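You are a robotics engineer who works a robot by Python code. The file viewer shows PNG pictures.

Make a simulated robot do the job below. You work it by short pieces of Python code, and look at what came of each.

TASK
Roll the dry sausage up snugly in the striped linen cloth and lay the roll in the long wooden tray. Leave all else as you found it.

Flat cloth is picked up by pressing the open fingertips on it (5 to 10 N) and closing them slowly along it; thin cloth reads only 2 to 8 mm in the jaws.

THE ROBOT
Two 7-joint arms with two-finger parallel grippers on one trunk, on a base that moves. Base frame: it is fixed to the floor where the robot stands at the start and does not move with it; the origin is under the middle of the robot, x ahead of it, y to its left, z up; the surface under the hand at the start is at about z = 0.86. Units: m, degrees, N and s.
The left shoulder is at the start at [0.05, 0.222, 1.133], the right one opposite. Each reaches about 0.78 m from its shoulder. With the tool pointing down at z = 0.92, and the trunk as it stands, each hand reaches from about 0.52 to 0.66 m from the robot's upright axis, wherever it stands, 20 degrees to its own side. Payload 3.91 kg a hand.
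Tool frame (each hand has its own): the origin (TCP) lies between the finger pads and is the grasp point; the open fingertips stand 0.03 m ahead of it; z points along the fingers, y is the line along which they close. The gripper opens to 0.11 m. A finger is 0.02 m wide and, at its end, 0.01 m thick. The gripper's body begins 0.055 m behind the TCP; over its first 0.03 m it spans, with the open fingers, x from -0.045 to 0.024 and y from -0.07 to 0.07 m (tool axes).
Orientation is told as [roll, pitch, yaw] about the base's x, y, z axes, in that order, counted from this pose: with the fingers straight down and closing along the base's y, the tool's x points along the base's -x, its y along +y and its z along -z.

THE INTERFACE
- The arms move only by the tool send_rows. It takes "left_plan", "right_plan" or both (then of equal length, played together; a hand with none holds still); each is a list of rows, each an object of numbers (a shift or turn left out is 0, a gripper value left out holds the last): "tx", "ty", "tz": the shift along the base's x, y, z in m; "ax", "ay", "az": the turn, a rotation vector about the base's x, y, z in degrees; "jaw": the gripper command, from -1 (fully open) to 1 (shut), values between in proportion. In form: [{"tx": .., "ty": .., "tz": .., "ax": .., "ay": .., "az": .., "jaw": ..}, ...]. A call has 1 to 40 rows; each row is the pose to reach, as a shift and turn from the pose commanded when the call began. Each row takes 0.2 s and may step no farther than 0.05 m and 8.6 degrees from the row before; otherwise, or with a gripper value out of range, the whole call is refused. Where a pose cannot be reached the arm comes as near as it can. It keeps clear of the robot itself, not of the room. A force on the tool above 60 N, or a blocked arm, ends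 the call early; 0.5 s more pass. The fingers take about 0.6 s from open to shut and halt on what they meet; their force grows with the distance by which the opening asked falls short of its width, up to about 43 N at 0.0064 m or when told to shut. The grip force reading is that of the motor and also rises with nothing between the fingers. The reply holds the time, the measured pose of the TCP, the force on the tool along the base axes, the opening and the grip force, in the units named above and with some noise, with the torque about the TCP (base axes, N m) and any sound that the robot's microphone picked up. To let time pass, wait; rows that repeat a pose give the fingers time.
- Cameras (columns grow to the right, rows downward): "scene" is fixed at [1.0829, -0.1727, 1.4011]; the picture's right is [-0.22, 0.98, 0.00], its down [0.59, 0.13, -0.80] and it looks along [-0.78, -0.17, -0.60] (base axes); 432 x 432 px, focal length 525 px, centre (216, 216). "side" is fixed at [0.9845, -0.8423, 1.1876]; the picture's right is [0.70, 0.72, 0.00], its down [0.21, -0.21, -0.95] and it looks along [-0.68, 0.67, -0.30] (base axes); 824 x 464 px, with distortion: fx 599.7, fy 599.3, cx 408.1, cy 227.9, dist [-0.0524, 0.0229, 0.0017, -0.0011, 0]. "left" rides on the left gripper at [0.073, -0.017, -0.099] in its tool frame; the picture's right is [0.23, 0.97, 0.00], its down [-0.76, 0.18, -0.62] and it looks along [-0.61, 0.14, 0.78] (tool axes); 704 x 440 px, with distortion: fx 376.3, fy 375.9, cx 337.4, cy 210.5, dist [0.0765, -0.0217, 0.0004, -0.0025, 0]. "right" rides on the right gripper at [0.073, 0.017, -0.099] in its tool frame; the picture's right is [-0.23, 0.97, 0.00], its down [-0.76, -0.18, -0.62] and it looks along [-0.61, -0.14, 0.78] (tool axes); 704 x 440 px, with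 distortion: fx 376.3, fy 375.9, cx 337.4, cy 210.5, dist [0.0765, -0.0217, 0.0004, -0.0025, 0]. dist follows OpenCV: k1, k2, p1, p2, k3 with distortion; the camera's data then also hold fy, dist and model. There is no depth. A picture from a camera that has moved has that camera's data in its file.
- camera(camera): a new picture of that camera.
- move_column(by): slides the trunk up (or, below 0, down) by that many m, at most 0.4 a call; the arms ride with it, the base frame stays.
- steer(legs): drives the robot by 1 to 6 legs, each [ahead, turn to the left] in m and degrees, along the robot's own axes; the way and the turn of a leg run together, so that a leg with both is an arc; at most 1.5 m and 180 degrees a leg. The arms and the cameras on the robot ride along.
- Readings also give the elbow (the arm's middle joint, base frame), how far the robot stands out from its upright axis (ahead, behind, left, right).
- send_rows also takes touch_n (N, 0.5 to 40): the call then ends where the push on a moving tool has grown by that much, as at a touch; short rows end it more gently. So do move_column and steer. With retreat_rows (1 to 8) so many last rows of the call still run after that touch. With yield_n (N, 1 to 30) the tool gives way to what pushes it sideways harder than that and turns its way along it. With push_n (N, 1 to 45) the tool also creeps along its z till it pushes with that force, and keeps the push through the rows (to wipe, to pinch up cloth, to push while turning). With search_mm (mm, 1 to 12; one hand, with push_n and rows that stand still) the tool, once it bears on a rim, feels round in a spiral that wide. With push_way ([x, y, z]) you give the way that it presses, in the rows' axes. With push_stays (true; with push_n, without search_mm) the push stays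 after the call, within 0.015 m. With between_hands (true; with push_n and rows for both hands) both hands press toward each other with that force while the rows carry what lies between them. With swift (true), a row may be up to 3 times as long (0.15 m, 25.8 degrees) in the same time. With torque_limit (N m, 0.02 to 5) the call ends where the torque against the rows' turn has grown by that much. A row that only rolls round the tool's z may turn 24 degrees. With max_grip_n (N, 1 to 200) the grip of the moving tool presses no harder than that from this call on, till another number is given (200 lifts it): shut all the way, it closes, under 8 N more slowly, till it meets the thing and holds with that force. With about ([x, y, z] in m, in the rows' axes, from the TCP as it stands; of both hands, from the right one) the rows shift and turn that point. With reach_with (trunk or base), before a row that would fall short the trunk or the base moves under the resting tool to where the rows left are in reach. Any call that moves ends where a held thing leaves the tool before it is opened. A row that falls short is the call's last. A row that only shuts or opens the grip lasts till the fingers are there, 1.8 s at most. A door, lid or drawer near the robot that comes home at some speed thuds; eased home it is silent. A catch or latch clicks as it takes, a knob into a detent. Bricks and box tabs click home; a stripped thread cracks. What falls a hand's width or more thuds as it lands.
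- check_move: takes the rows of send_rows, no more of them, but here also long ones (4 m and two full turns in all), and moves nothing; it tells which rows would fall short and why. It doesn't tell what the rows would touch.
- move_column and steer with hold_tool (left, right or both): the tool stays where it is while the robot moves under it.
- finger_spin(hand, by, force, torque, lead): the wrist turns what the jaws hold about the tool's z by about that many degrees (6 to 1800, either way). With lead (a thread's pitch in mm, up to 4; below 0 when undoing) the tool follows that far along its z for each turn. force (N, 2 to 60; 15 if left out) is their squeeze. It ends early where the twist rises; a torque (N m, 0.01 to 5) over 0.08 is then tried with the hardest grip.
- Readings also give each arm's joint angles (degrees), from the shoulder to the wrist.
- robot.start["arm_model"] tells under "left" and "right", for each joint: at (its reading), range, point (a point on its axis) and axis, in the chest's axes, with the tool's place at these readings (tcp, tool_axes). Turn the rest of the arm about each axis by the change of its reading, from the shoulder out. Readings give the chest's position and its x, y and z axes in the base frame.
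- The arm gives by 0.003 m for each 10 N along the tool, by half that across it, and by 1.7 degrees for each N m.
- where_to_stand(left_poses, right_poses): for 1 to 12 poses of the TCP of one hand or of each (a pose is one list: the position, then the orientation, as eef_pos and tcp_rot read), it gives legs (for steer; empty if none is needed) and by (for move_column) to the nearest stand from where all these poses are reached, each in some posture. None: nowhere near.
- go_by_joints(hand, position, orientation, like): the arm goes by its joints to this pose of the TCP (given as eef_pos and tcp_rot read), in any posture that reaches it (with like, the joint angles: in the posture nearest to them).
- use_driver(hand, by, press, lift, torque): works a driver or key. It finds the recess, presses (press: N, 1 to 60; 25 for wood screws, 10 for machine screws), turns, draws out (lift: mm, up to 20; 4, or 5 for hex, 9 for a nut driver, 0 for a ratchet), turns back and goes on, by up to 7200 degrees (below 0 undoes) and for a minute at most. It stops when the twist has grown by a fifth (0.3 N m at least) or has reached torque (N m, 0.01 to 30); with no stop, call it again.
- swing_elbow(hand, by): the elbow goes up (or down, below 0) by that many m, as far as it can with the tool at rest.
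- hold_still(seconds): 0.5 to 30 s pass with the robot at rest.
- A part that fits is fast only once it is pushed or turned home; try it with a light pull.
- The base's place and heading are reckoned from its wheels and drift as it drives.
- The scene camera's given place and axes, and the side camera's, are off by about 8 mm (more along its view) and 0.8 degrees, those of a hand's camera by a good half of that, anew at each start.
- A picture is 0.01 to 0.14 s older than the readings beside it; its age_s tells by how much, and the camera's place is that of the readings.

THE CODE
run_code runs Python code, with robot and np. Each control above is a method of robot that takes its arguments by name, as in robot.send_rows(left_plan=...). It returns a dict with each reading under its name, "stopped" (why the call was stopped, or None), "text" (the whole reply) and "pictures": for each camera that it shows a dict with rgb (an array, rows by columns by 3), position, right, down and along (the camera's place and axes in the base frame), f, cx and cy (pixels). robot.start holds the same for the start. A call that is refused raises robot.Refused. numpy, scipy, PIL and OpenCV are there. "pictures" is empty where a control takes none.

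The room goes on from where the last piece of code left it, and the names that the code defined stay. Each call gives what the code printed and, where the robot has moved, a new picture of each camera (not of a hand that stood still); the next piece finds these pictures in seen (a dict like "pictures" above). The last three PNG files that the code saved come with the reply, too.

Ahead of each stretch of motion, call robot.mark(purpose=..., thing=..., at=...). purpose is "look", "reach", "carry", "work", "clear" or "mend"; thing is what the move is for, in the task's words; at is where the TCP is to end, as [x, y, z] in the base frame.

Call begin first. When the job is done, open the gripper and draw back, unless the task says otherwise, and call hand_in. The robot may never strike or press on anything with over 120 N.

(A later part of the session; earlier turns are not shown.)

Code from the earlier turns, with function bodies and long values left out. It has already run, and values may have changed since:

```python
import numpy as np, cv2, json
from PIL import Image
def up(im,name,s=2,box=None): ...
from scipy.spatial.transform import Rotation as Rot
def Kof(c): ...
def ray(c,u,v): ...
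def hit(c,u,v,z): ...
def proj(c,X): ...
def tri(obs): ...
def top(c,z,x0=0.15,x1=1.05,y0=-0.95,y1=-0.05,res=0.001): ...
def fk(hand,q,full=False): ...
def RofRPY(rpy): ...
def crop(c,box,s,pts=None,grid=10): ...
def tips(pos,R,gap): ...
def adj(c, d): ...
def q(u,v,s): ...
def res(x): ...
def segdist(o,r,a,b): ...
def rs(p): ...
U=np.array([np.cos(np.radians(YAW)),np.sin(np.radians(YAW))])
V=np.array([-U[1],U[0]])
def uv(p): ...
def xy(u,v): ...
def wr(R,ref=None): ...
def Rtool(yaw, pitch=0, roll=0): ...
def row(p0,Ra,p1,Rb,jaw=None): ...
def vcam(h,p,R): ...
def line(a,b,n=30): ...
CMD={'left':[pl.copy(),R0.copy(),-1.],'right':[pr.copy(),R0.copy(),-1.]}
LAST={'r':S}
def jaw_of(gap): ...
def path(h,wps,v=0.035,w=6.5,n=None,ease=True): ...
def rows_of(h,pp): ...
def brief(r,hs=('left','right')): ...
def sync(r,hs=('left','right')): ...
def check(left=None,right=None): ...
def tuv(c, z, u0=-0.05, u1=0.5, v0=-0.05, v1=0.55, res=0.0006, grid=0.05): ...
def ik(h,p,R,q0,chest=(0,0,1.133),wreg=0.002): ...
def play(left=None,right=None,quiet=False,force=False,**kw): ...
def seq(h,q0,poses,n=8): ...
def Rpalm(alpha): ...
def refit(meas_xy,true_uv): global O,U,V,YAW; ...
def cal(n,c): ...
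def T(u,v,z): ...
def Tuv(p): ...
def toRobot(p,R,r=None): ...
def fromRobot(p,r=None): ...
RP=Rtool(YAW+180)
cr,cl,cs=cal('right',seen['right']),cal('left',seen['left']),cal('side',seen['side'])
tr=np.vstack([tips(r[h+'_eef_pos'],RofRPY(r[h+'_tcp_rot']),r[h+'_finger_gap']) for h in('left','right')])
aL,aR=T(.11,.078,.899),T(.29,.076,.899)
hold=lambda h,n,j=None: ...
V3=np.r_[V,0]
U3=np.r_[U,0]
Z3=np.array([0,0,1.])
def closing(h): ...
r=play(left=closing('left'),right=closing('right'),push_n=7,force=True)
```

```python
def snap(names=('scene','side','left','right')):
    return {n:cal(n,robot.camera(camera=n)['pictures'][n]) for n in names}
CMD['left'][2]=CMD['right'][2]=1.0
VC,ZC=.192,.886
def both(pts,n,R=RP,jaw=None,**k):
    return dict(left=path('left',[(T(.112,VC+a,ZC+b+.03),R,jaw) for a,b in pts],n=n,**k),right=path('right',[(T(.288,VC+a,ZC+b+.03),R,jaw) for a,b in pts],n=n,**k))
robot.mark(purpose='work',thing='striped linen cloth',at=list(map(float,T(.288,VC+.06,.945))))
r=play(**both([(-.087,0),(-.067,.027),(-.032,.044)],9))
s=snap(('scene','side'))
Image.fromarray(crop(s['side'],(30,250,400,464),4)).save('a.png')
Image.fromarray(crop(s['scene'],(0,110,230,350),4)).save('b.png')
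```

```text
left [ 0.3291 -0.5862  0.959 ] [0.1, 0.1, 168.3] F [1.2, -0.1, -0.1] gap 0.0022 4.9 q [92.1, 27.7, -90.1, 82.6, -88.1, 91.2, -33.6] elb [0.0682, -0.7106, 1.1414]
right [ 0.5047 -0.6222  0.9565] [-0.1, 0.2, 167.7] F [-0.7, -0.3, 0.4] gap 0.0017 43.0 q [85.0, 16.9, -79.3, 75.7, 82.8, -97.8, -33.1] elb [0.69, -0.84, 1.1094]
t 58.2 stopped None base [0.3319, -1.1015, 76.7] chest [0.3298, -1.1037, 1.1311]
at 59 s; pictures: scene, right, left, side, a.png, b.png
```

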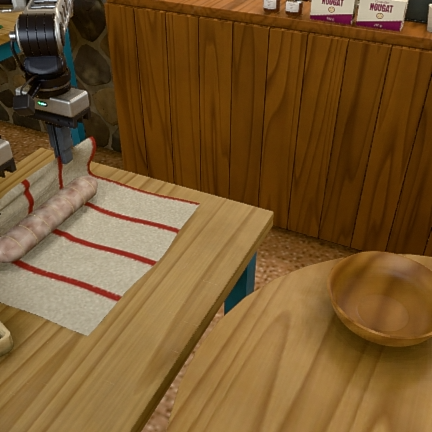

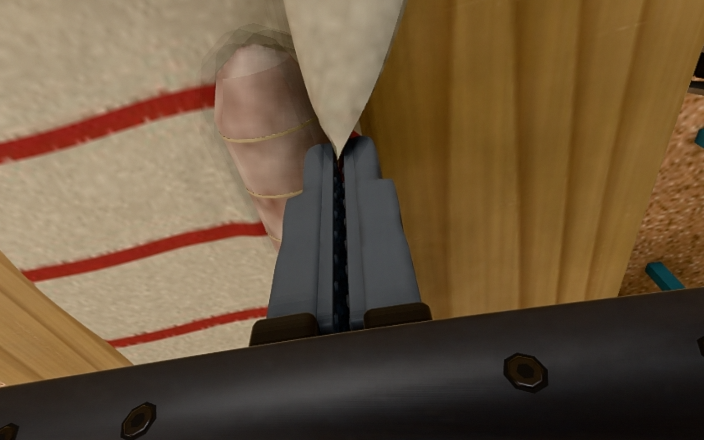

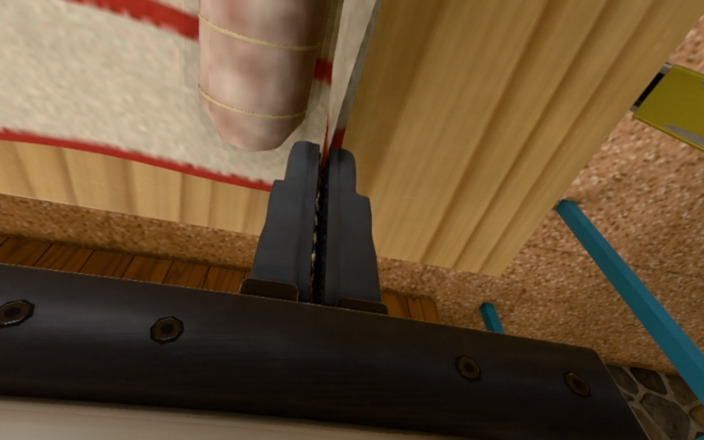

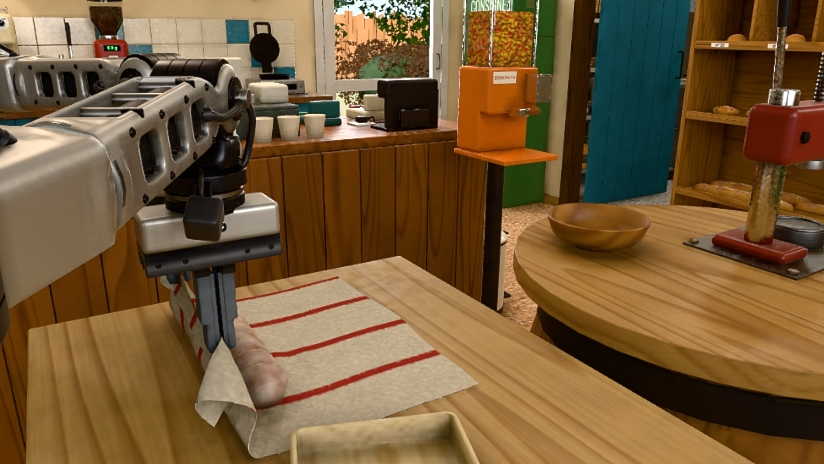

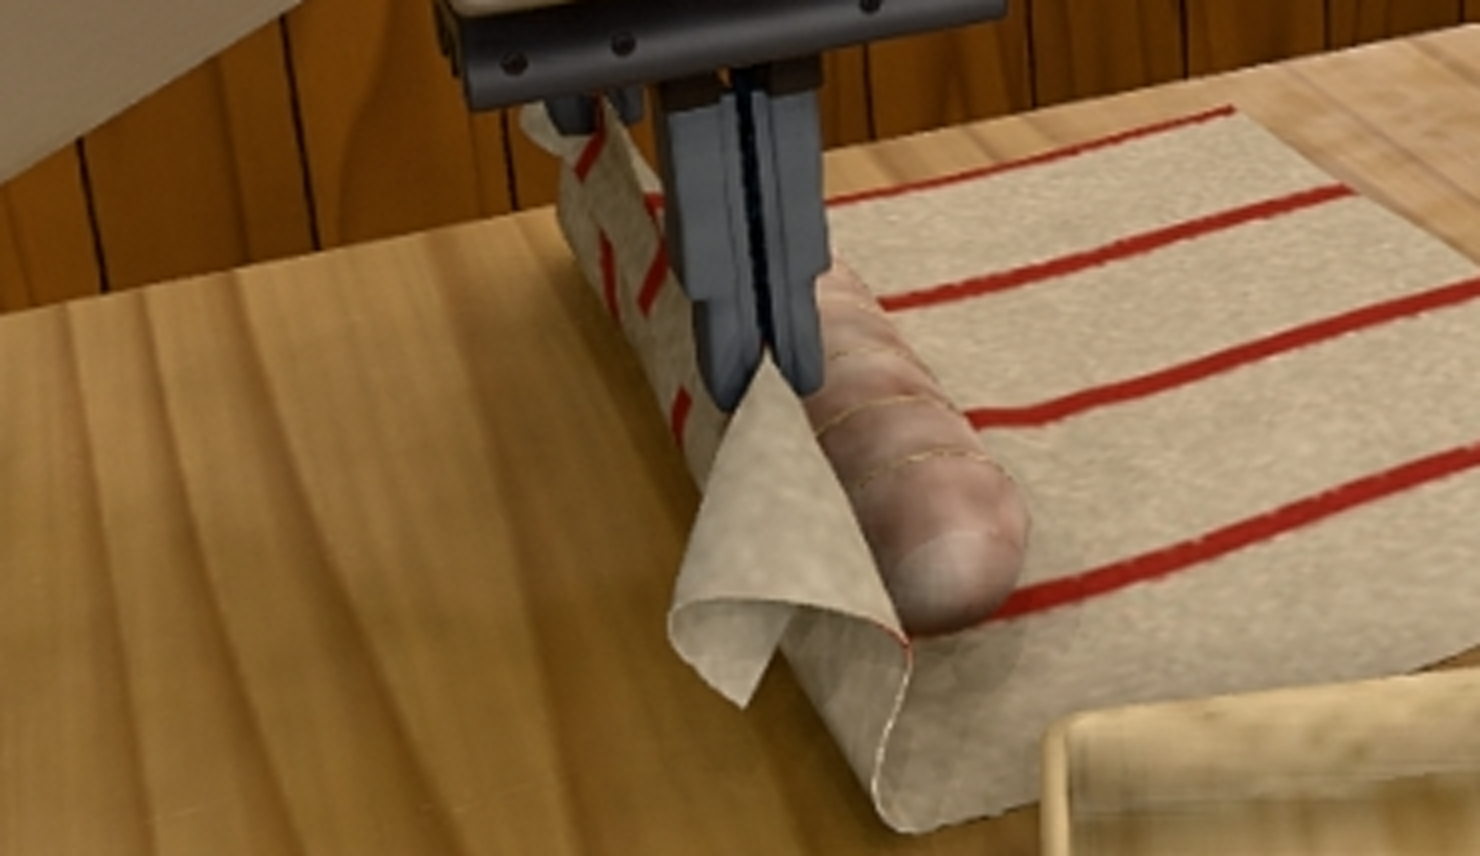

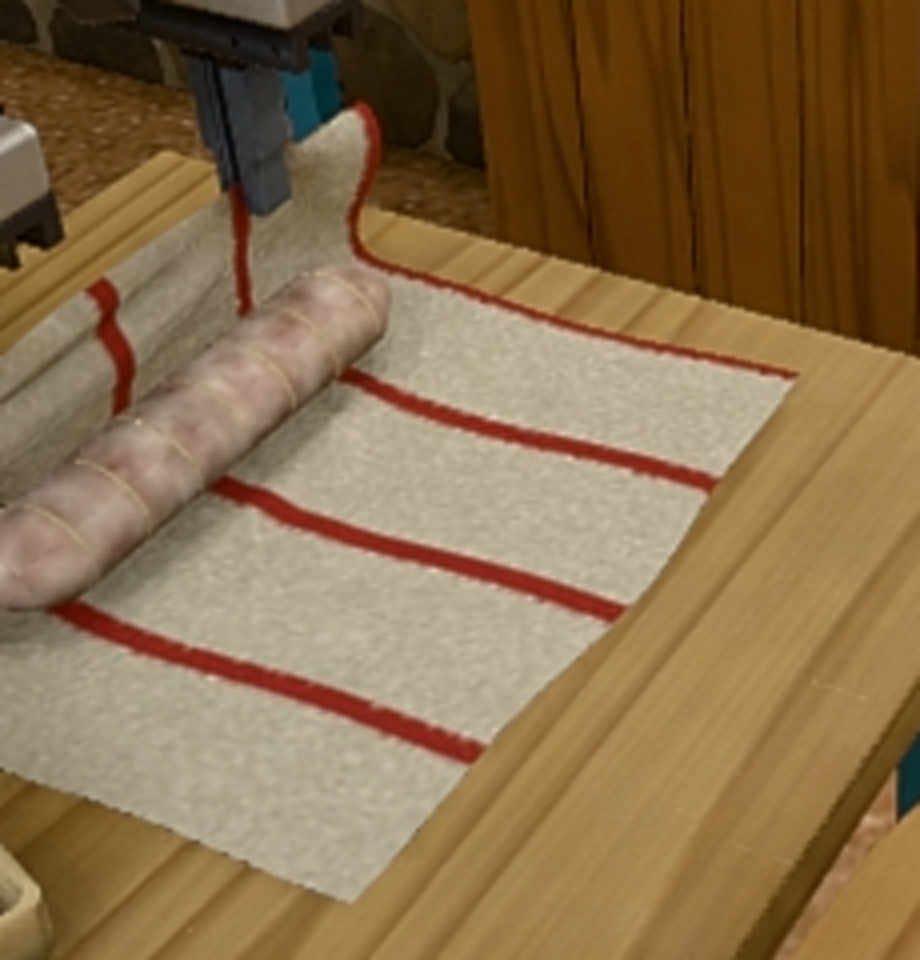

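```python
r=play(**both([(0.0,.041),(.031,.034)],6))
print(Tuv(r['left_eef_pos']),Tuv(r['right_eef_pos']))
def views(s=None,sbox=(100,250,420,464),cbox=(0,130,200,330)):
    s=s or snap(('scene','side'))
    Image.fromarray(crop(s['side'],sbox,4)).save('a.png'); Image.fromarray(crop(s['scene'],cbox,5)).save('b.png'); return s
s=views()
```

```text
left [ 0.3444 -0.5222  0.9465] [0.3, 0.1, 168.3] F [-0.6, -0.3, 0.4] gap 0.0022 5.1 q [90.8, 17.8, -90.5, 59.1, -89.1, 90.3, -47.2] elb [0.1248, -0.7063, 1.1363]
right [ 0.5172 -0.5627  0.9451] [-0.1, 0.2, 167.7] F [-0.3, -0.3, 0.3] gap 0.0017 42.8 q [85.9, 7.2, -79.8, 51.2, 80.5, -95.0, -47.7] elb [0.644, -0.8188, 1.1111]
t 60.6 stopped None base [0.3319, -1.1015, 76.7] chest [0.3298, -1.1035, 1.1311]
[0.1115 0.2261 0.9465] [0.2889 0.2223 0.9451]
at 61 s; pictures: scene, right, left, side, a.png, b.png
```

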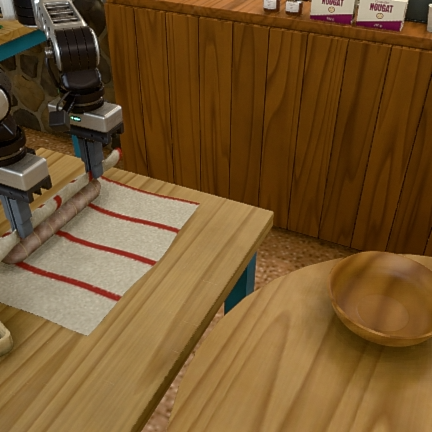

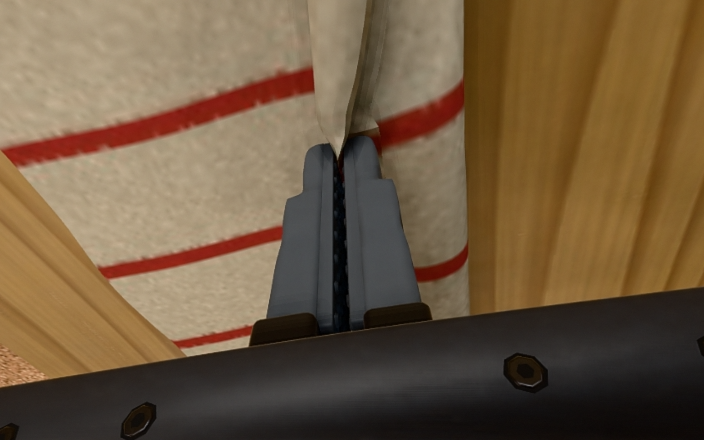

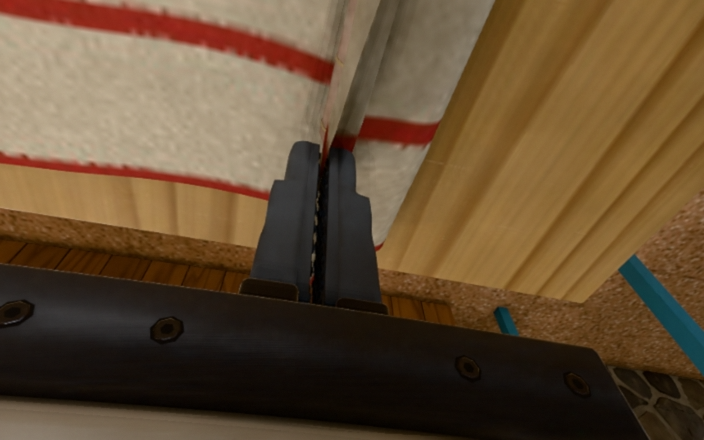

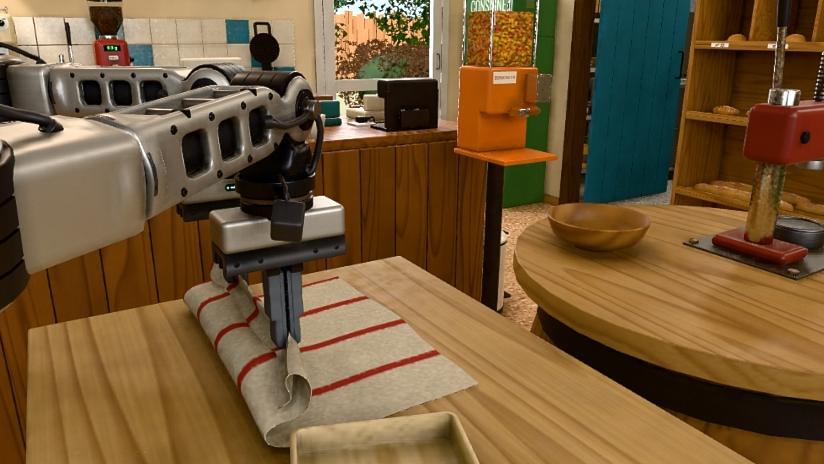

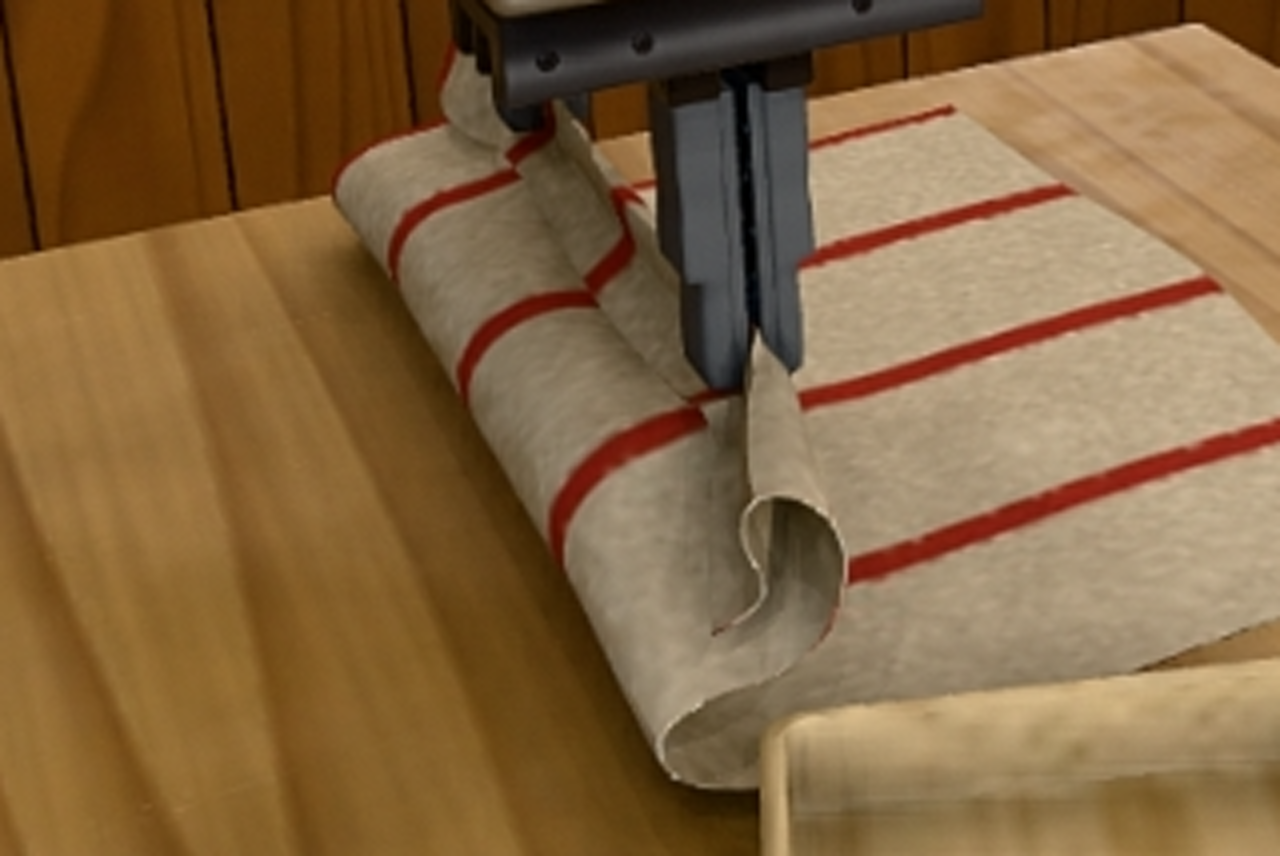

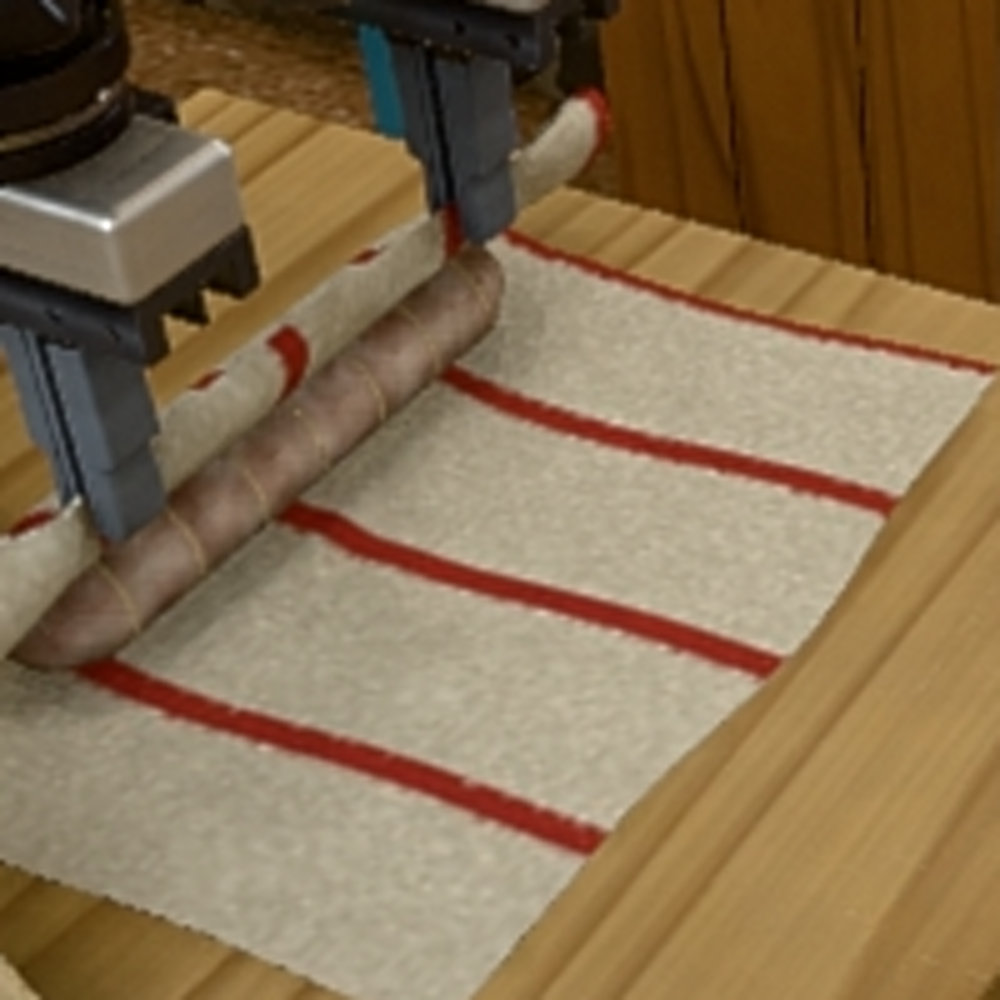

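```python
def two(fn,**kw):
    return play(left=fn(.112),right=fn(.288),**kw)
def rel(u):
    out=[]
    for g,dv,z in [(.008,.007,.949),(.02,.016,.948),(.035,.024,.948),(.05,.030,.951),(.06,.030,.962),(.07,.024,.977),(.075,.015,.988)]:
        out.append((T(u,.223+dv,z),RP,jaw_of(g)))
    return out
robot.mark(purpose='clear',thing='striped linen cloth',at=list(map(float,T(.288,.238,.988))))
r=two(rel)
s=views()
```

```text
left [ 0.3471 -0.5087  0.9834] [0.1, 0.0, 168.3] F [0.1, 0.1, 0.3] gap 0.075 0.1 q [95.1, 14.6, -90.8, 51.8, -86.4, 93.5, -51.2] elb [0.1379, -0.711, 1.1553]
right [ 0.5214 -0.547   0.9847] [-0.1, 0.0, 167.6] F [1.1, -1.1, 0.6] gap 0.0748 0.0 q [91.0, 3.4, -79.9, 41.8, 83.0, -97.4, -52.8] elb [0.6256, -0.8152, 1.1373]
t 62.8 stopped None base [0.3319, -1.1015, 76.7] chest [0.3302, -1.1043, 1.1292]
at 63 s; pictures: scene, right, left, side, a.png, b.png
```

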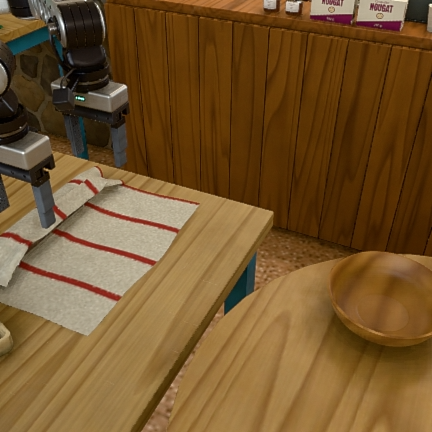

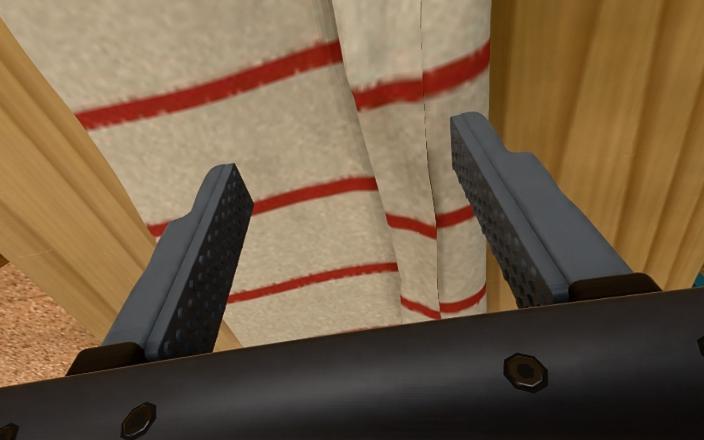

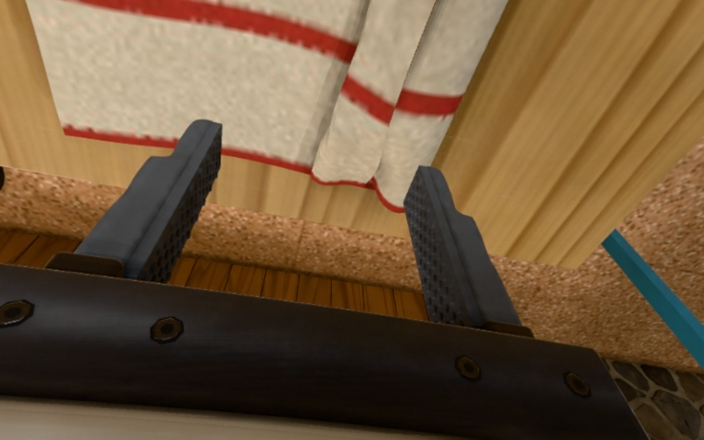

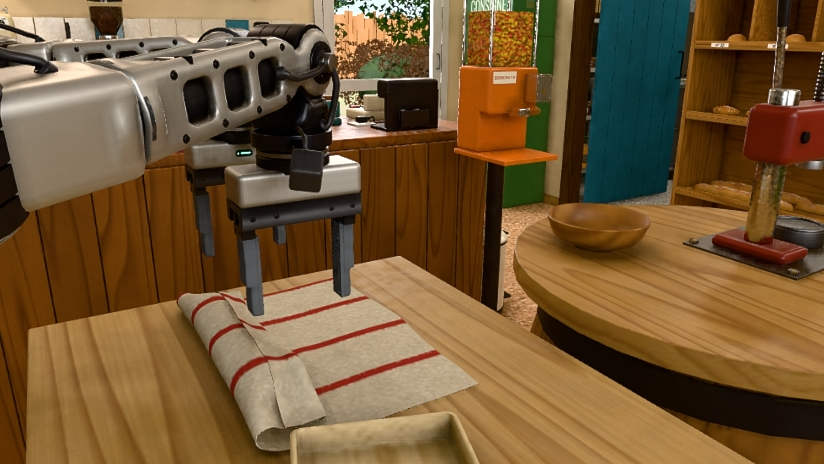

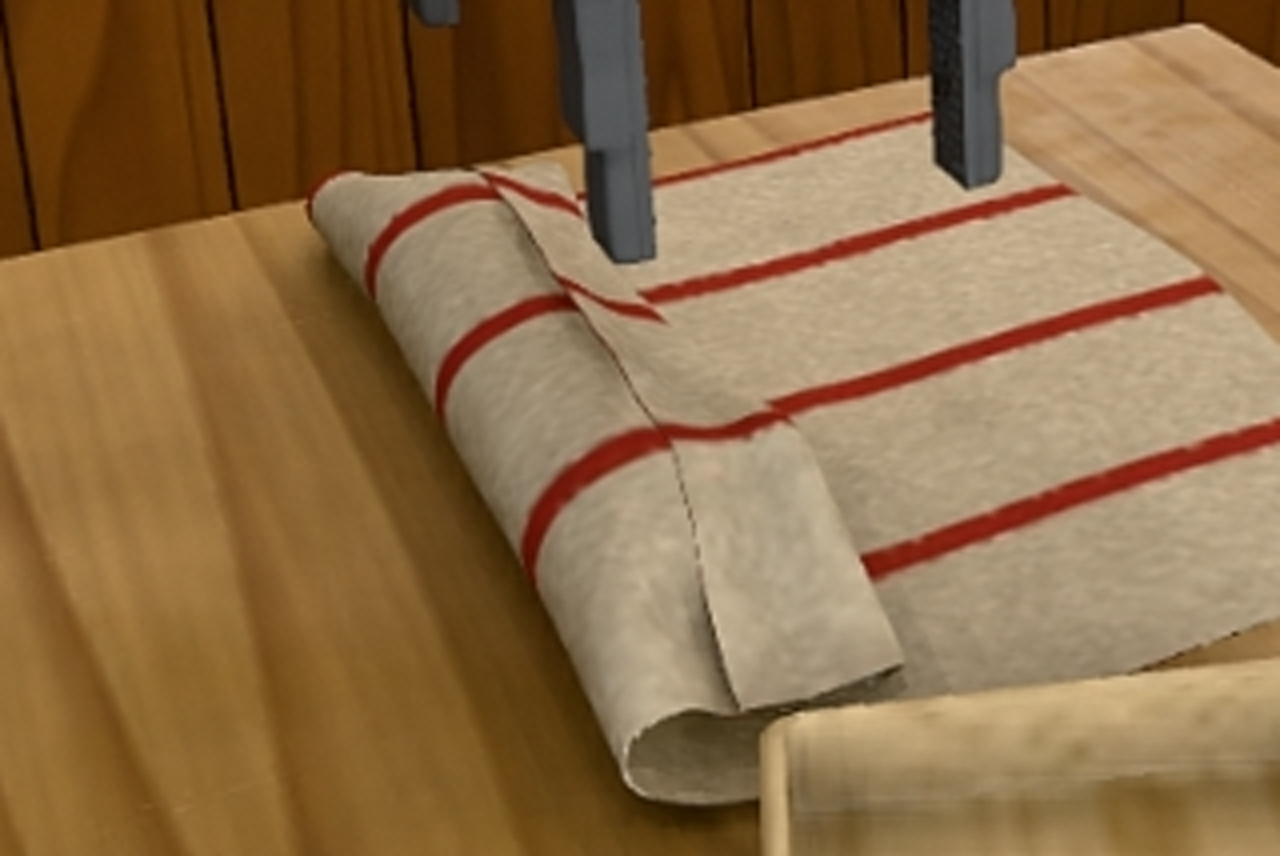

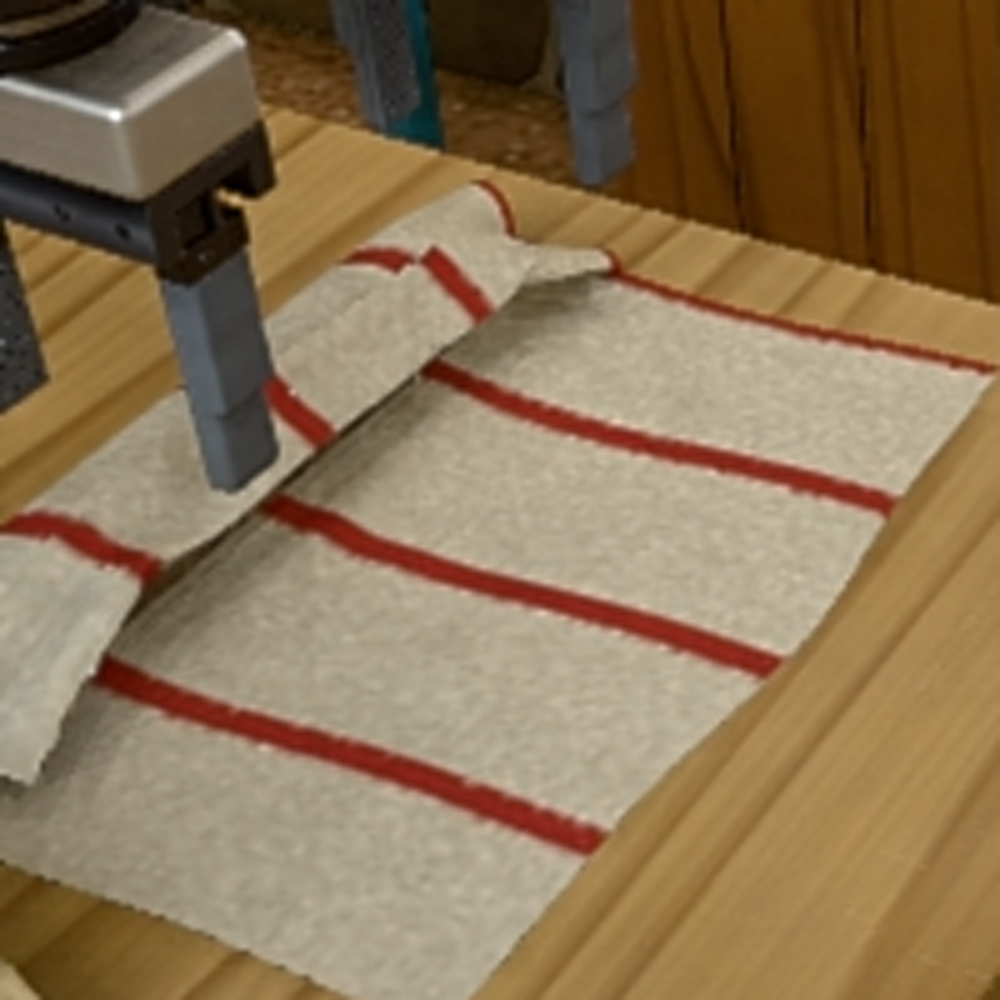

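```python
fold={k:cal(k,seen[k]) for k in seen}
a_=lambda u,v:(100+u/4-.5,250+v/4-.5); b_=lambda u,v:(u/5-.5,130+v/5-.5)
F=fold
for nm,obs in {'hem4':[(F['side'],*a_(668,436)),(F['scene'],*b_(58,523)),(F['right'],423,87)],
 'fold4':[(F['side'],*a_(783,412)),(F['scene'],*b_(153,573)),(F['right'],356,100)],
 'hem3':[(F['side'],*a_(563,280)),(F['right'],437,233)],
 'fold3':[(F['side'],*a_(655,316)),(F['scene'],*b_(328,438)),(F['right'],387,220)],
 'hem2':[(F['side'],*a_(490,176)),(F['scene'],*b_(428,254)),(F['right'],439,316),(F['left'],391,115)],
 'fold2':[(F['side'],*a_(577,207)),(F['scene'],*b_(484,315)),(F['right'],401,299),(F['left'],345,84)],
 'foldR':[(F['side'],*a_(903,668)),(F['scene'],*b_(37,780))],
 'foldL':[(F['scene'],*b_(612,260)),(F['left'],313,176)]}.items():
    X,e=tri(obs); print(nm,Tuv(X),np.array(e))
print('rear sil right',[Tuv(hit(F['right'],u,v,.885)) for u,v in[(490,55),(489,120),(486,290)]])
print('rear sil left',[Tuv(hit(F['left'],u,v,.885)) for u,v in[(461,100),(505,5)]])
print('tail end',[Tuv(hit(F['right'],u,v,.86)) for u,v in[(78,122),(150,232),(229,300)]],Tuv(hit(F['left'],63,133,.86)))
print(Tuv(F['right']['position']),Tuv(F['left']['position']))
def ring(u,v,z,r,n=36): return np.array([T(u,v+r*np.cos(a),z+r*np.sin(a)) for a in np.linspace(0,2*np.pi,n,endpoint=False)])
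pts=np.vstack([ring(u,.19,.886,.027) for u in(.12,.207,.29)])
Image.fromarray(crop(F['side'],(150,270,360,464),6,pts)).save('a.png')
Image.fromarray(crop(F['right'],(300,0,560,340),3,pts)).save('b.png')
```

```text
hem4 [0.2921 0.2018 0.9061] [0.0023 0.0019 0.0014]
fold4 [0.2892 0.2326 0.8988] [0.0018 0.0019 0.0025]
hem3 [0.2071 0.2024 0.9094] [0.0013 0.0013]
fold3 [0.2028 0.2287 0.8886] [0.0012 0.0008 0.0015]
hem2 [0.1165 0.2061 0.9033] [0.001  0.0015 0.0005 0.0018]
fold2 [0.1209 0.2306 0.888 ] [0.0016 0.0016 0.0014 0.0018]
foldR [0.3498 0.2358 0.865 ] [0.0009 0.0009]
foldL [0.0472 0.2329 0.867 ] [0.0014 0.0014]
rear sil right [array([0.2907, 0.1655, 0.885 ]), array([0.257 , 0.1654, 0.885 ]), array([0.1147, 0.1669, 0.885 ])]
rear sil left [array([0.1262, 0.166 , 0.885 ]), array([0.1714, 0.1664, 0.885 ])]
tail end [array([0.2991, 0.3927, 0.86  ]), array([0.2118, 0.4   , 0.86  ]), array([0.1236, 0.3775, 0.86  ])] [0.0386 0.3879 0.86  ]
[0.3624 0.2238 1.071 ] [0.1885 0.25   1.0808]
at 63 s; pictures: a.png, b.png
```

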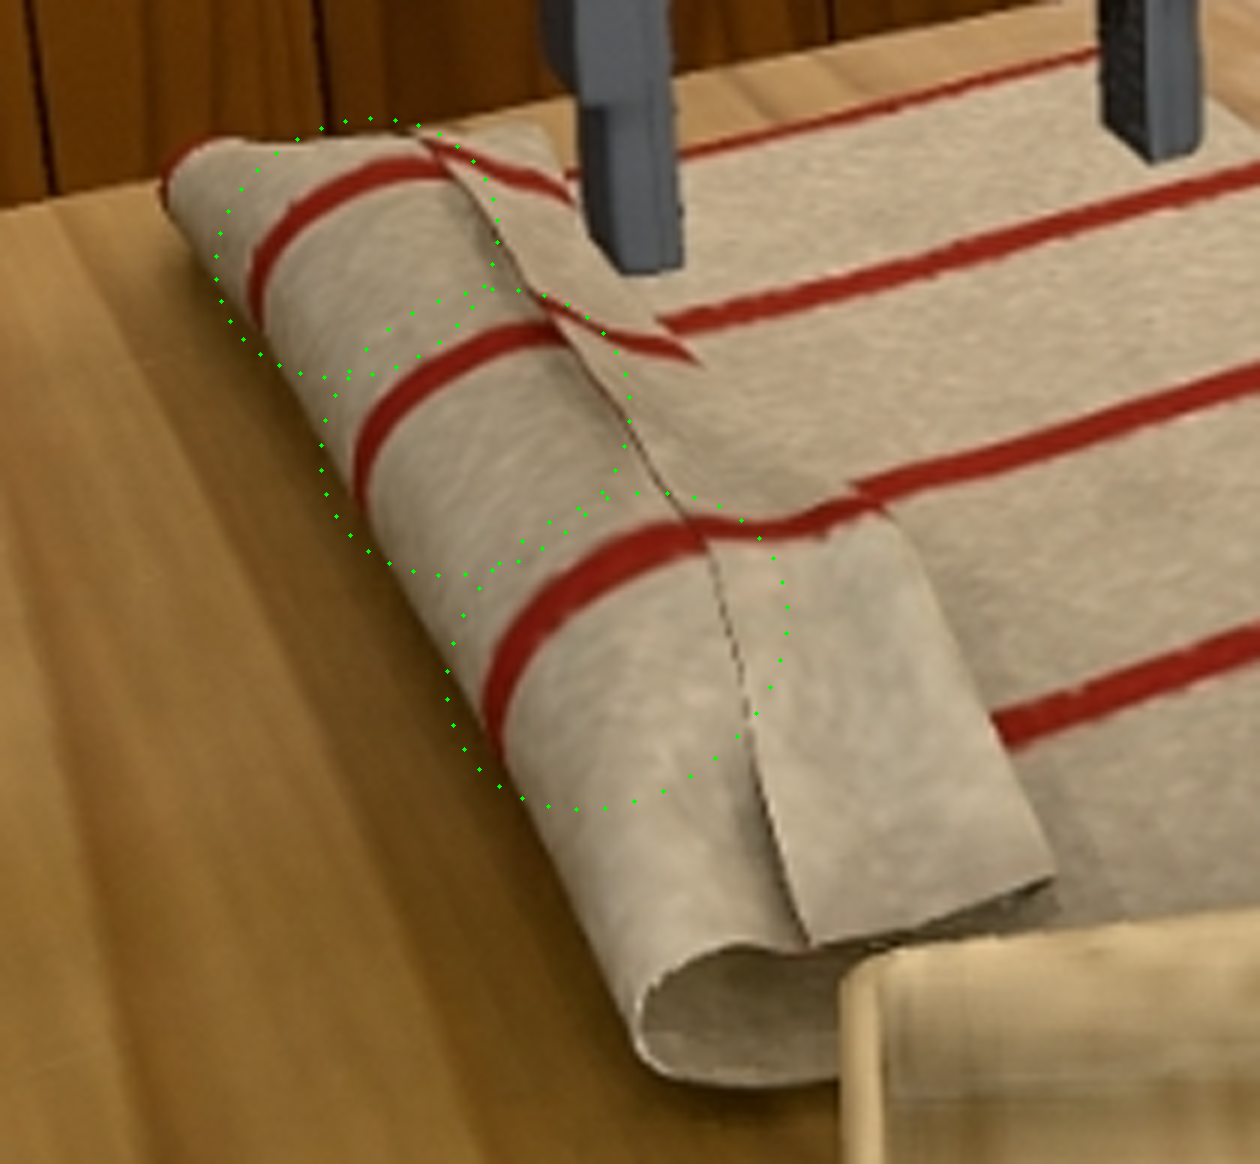

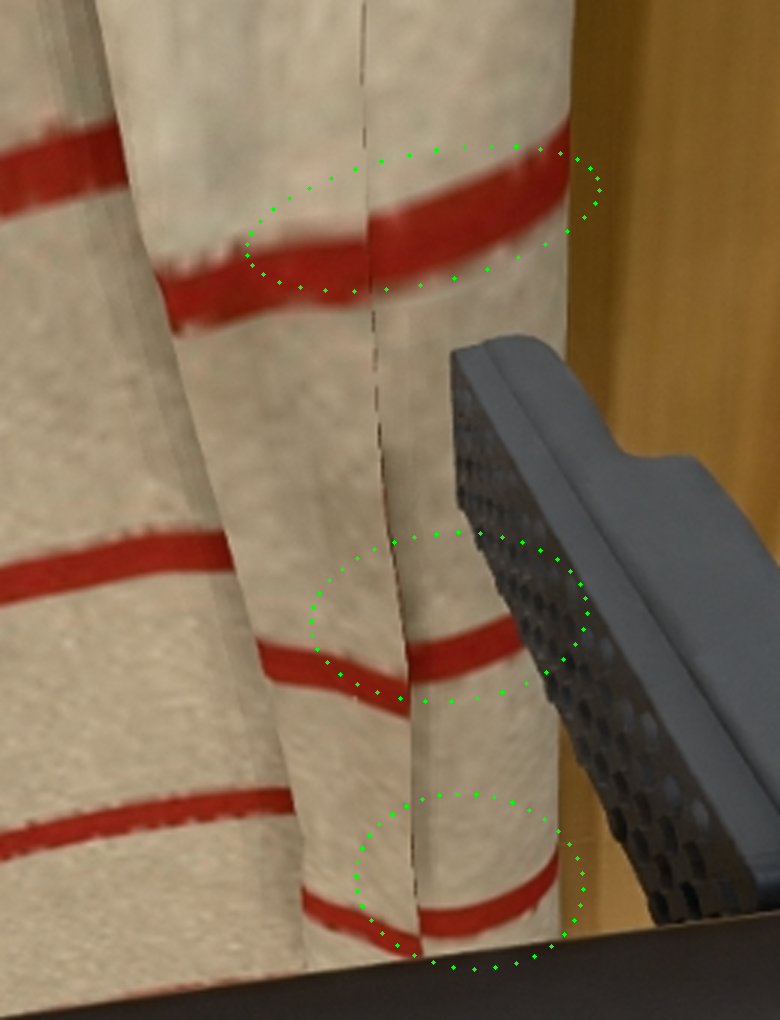

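```python
def Rth(th): return Rot.from_rotvec(-U3*np.radians(th)).as_matrix()@RP
def gp(u,vc,zc,th,e=.005,off=0.,gap=None):
    t=np.radians(th); upv=V3*np.sin(t)+Z3*np.cos(t); fr=V3*np.cos(t)-Z3*np.sin(t)
    return (T(u,vc,zc)+upv*(.0295-e)+fr*off,Rth(th),1.0 if gap is None else jaw_of(gap))
UG={'left':.118,'right':.288}
def plan2(fn): return {h:fn(h,UG[h]) for h in('left','right')}
VC,ZC=.1925,.8858
def appr(h,u):
    return path(h,[gp(u,VC,ZC,-16,-.035,.010,.082),gp(u,VC,ZC,-23,-.004,.006,.080),gp(u,VC,ZC,-26,.005,.006,.076)],n=8)+[gp(u,VC,ZC,-30,.005,.002,.065)]
pl2=plan2(appr)
# test the first stroke too
def stroke(h,u,v0,v1,zc,t0=-30,t1=30,n=9,lift=.003):
    out=[]
    for i in range(1,n+1):
        a=i/n; b=.8*a+.2*(3*a*a-2*a**3)
        out.append(gp(u,v0+(v1-v0)*b,zc+lift*min(1,3*a,3*(1-a)),t0+(t1-t0)*b))
    return out
print(check(**{h:pl2[h]+stroke(h,UG[h],VC,.125,ZC) for h in pl2}))
robot.mark(purpose='reach',thing='dry sausage in the cloth',at=list(map(float,pl2['right'][-1][0])))
r=play(**pl2,max_grip_n=20)
r=play(**plan2(lambda h,u:[gp(u,VC,ZC,-30)]),max_grip_n=20)
for h in UG: print(h,Tuv(r[h+'_eef_pos'])-Tuv(CMD[h][0]))
s=views()
```

```text
every row is in reach
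left [ 0.3418 -0.5674  0.9071] [-30.1, 0.1, 168.5] F [0.1, 1.5, 4.7] gap 0.0672 0.1 q [89.1, 32.8, -99.8, 101.5, -122.6, 71.7, -11.9] elb [0.0413, -0.7183, 1.1238]
right [ 0.5083 -0.6012  0.9069] [-30.1, 0.0, 167.8] F [0.7, -1.8, 8.3] gap 0.0649 0.0 q [80.7, 24.3, -89.1, 95.6, 52.4, -78.5, -16.0] elb [0.72, -0.8604, 1.0881]
t 65.1 stopped None base [0.3319, -1.1014, 76.7] chest [0.3302, -1.1051, 1.1294]
left [ 0.3392 -0.5705  0.9061] [-30.4, 0.0, 168.3] F [0.9, 1.2, 4.4] gap 0.0509 16.7 q [88.8, 33.1, -100.0, 102.3, -123.5, 71.7, -11.2] elb [0.0407, -0.718, 1.1202]
right [ 0.5073 -0.6039  0.9038] [-30.3, -0.1, 168.1] F [-0.2, -1.9, 3.5] gap 0.051 16.2 q [80.3, 24.7, -89.4, 96.6, 51.7, -78.2, -15.5] elb [0.7232, -0.8652, 1.0822]
t 66.6 stopped None base [0.3319, -1.1015, 76.7] chest [0.3303, -1.105, 1.1292]
left [-0.0016 -0.0024 -0.0009]
right [-0.0002 -0.0003 -0.0032]
at 67 s; pictures: scene, right, left, side, a.png, b.png
```

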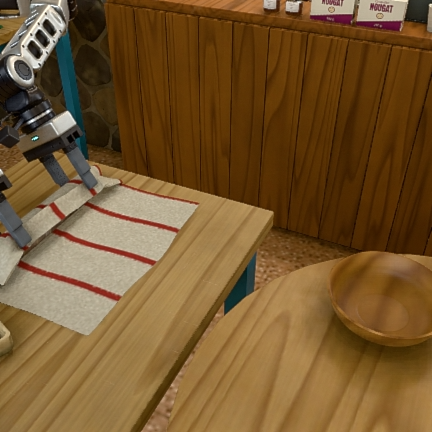

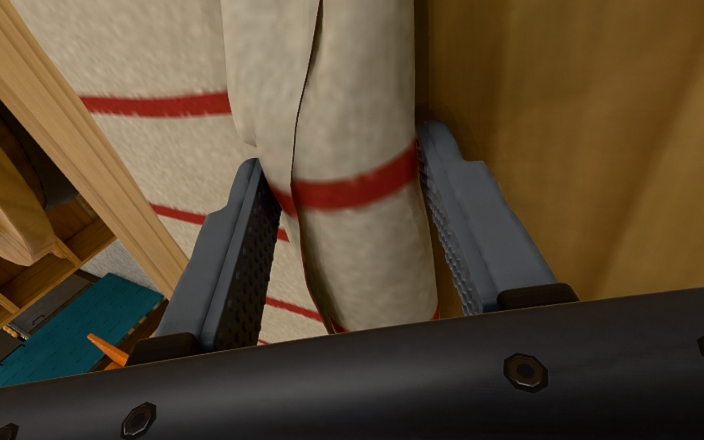

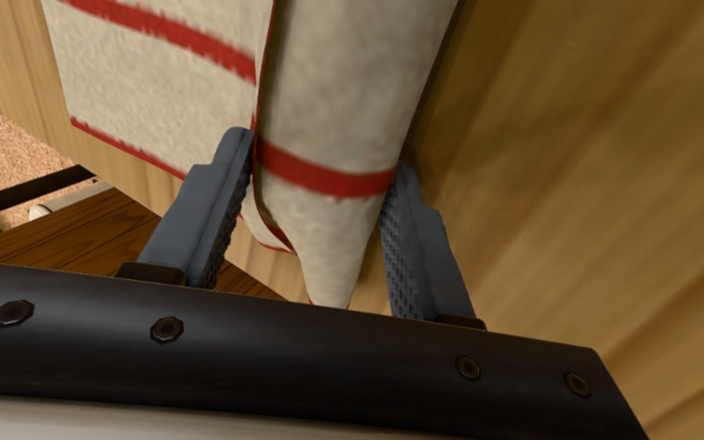

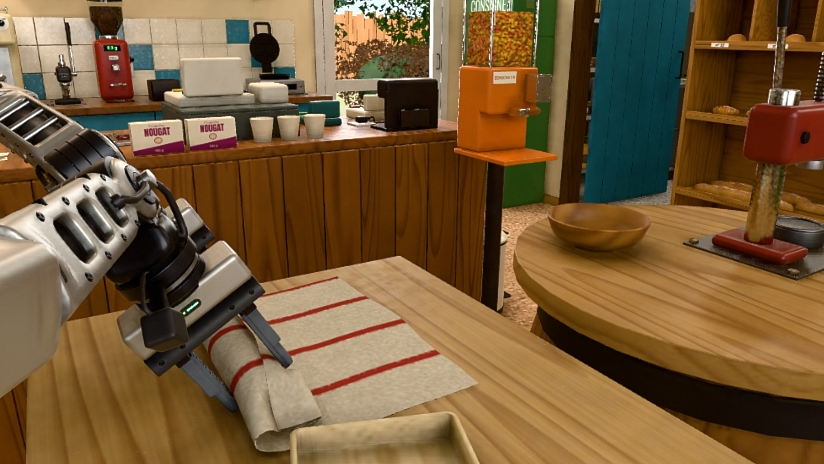

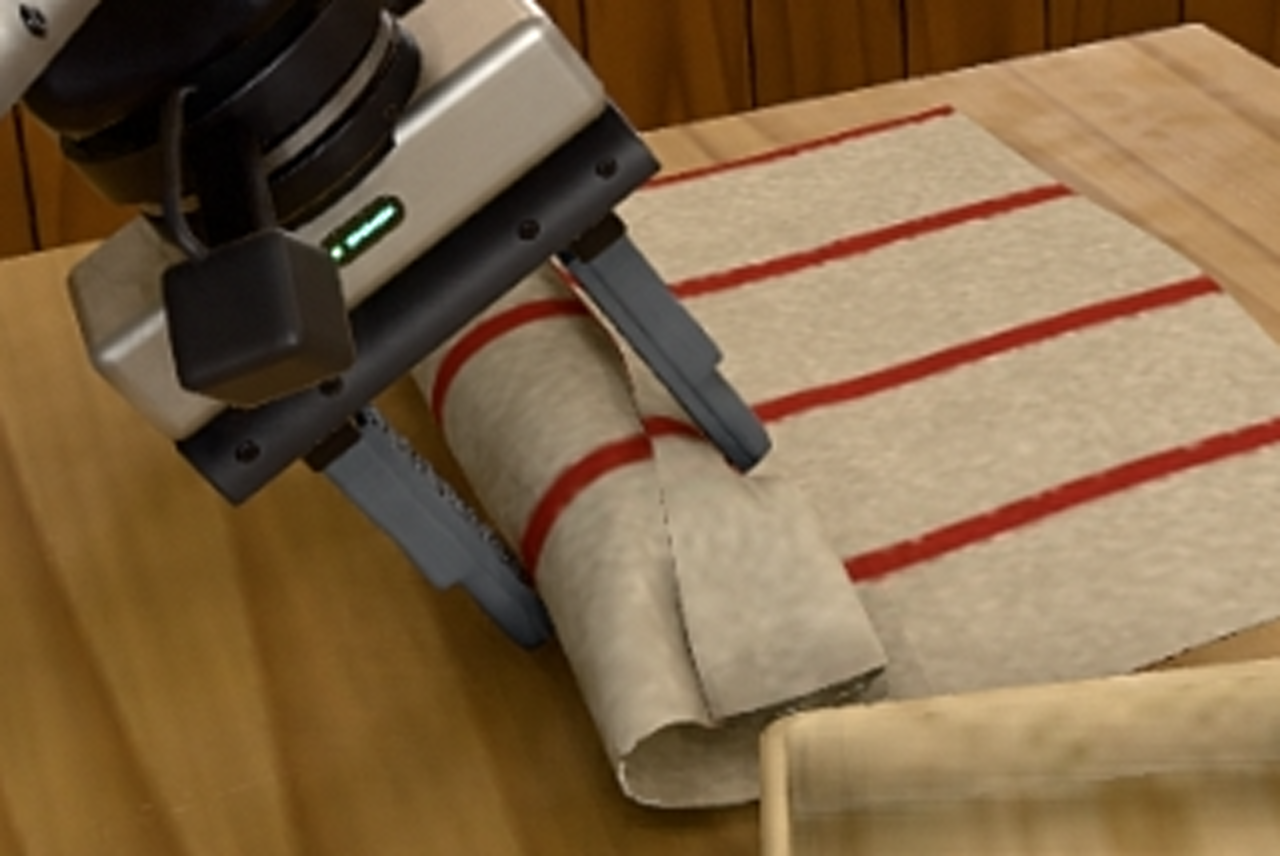

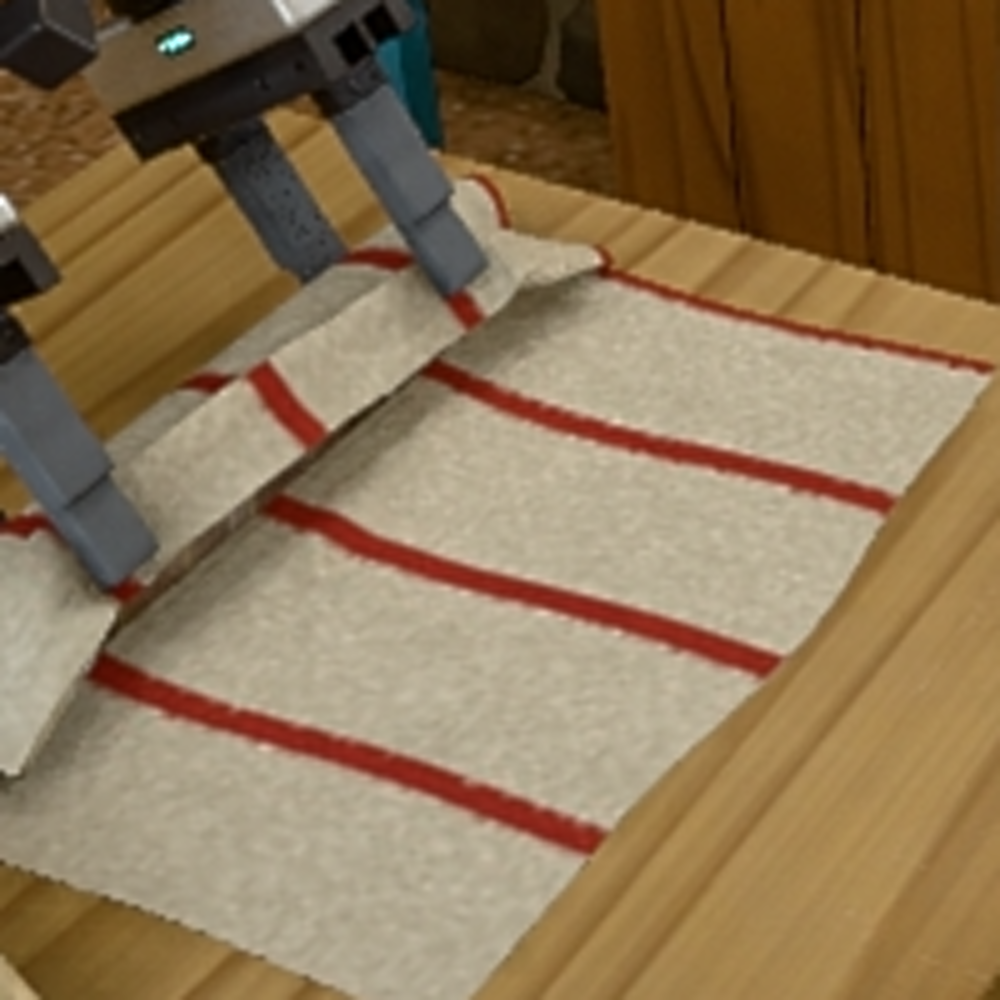

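```python
r=LAST['r']
for h in UG: CMD[h][0]=np.array(r[h+'_eef_pos'])-[0,0,.0006]; CMD[h][1]=RofRPY(r[h+'_tcp_rot'])
ZC=.8848
pl2=plan2(lambda h,u:stroke(h,u,.1915,.125,ZC,n=11,lift=.011))
robot.mark(purpose='work',thing='dry sausage in the cloth',at=list(map(float,pl2['right'][-1][0])))
r=play(**pl2)
for h in UG: print(h,Tuv(r[h+'_eef_pos'])-Tuv(CMD[h][0]))
s=views(sbox=(60,250,380,464),cbox=(0,120,200,320))
```

```text
left [ 0.3342 -0.6054  0.9093] [30.3, 0.1, 168.1] F [-0.8, 2.4, 11.2] gap 0.0514 19.3 q [84.6, 13.0, -92.2, 50.2, -72.5, 107.6, -49.4] elb [0.1453, -0.7076, 1.107]
right [ 0.5004 -0.6449  0.9084] [30.2, 0.5, 167.8] F [2.6, 2.0, 2.8] gap 0.0515 21.8 q [80.2, 3.6, -81.0, 42.6, 96.1, -112.4, -49.1] elb [0.6223, -0.8213, 1.0856]
t 69.1 stopped None base [0.3319, -1.1014, 76.7] chest [0.3304, -1.1061, 1.1338]
left [0.0008 0.0054 0.0033]
right [0.0015 0.0012 0.0024]
at 69 s; pictures: scene, right, left, side, a.png, b.png
```

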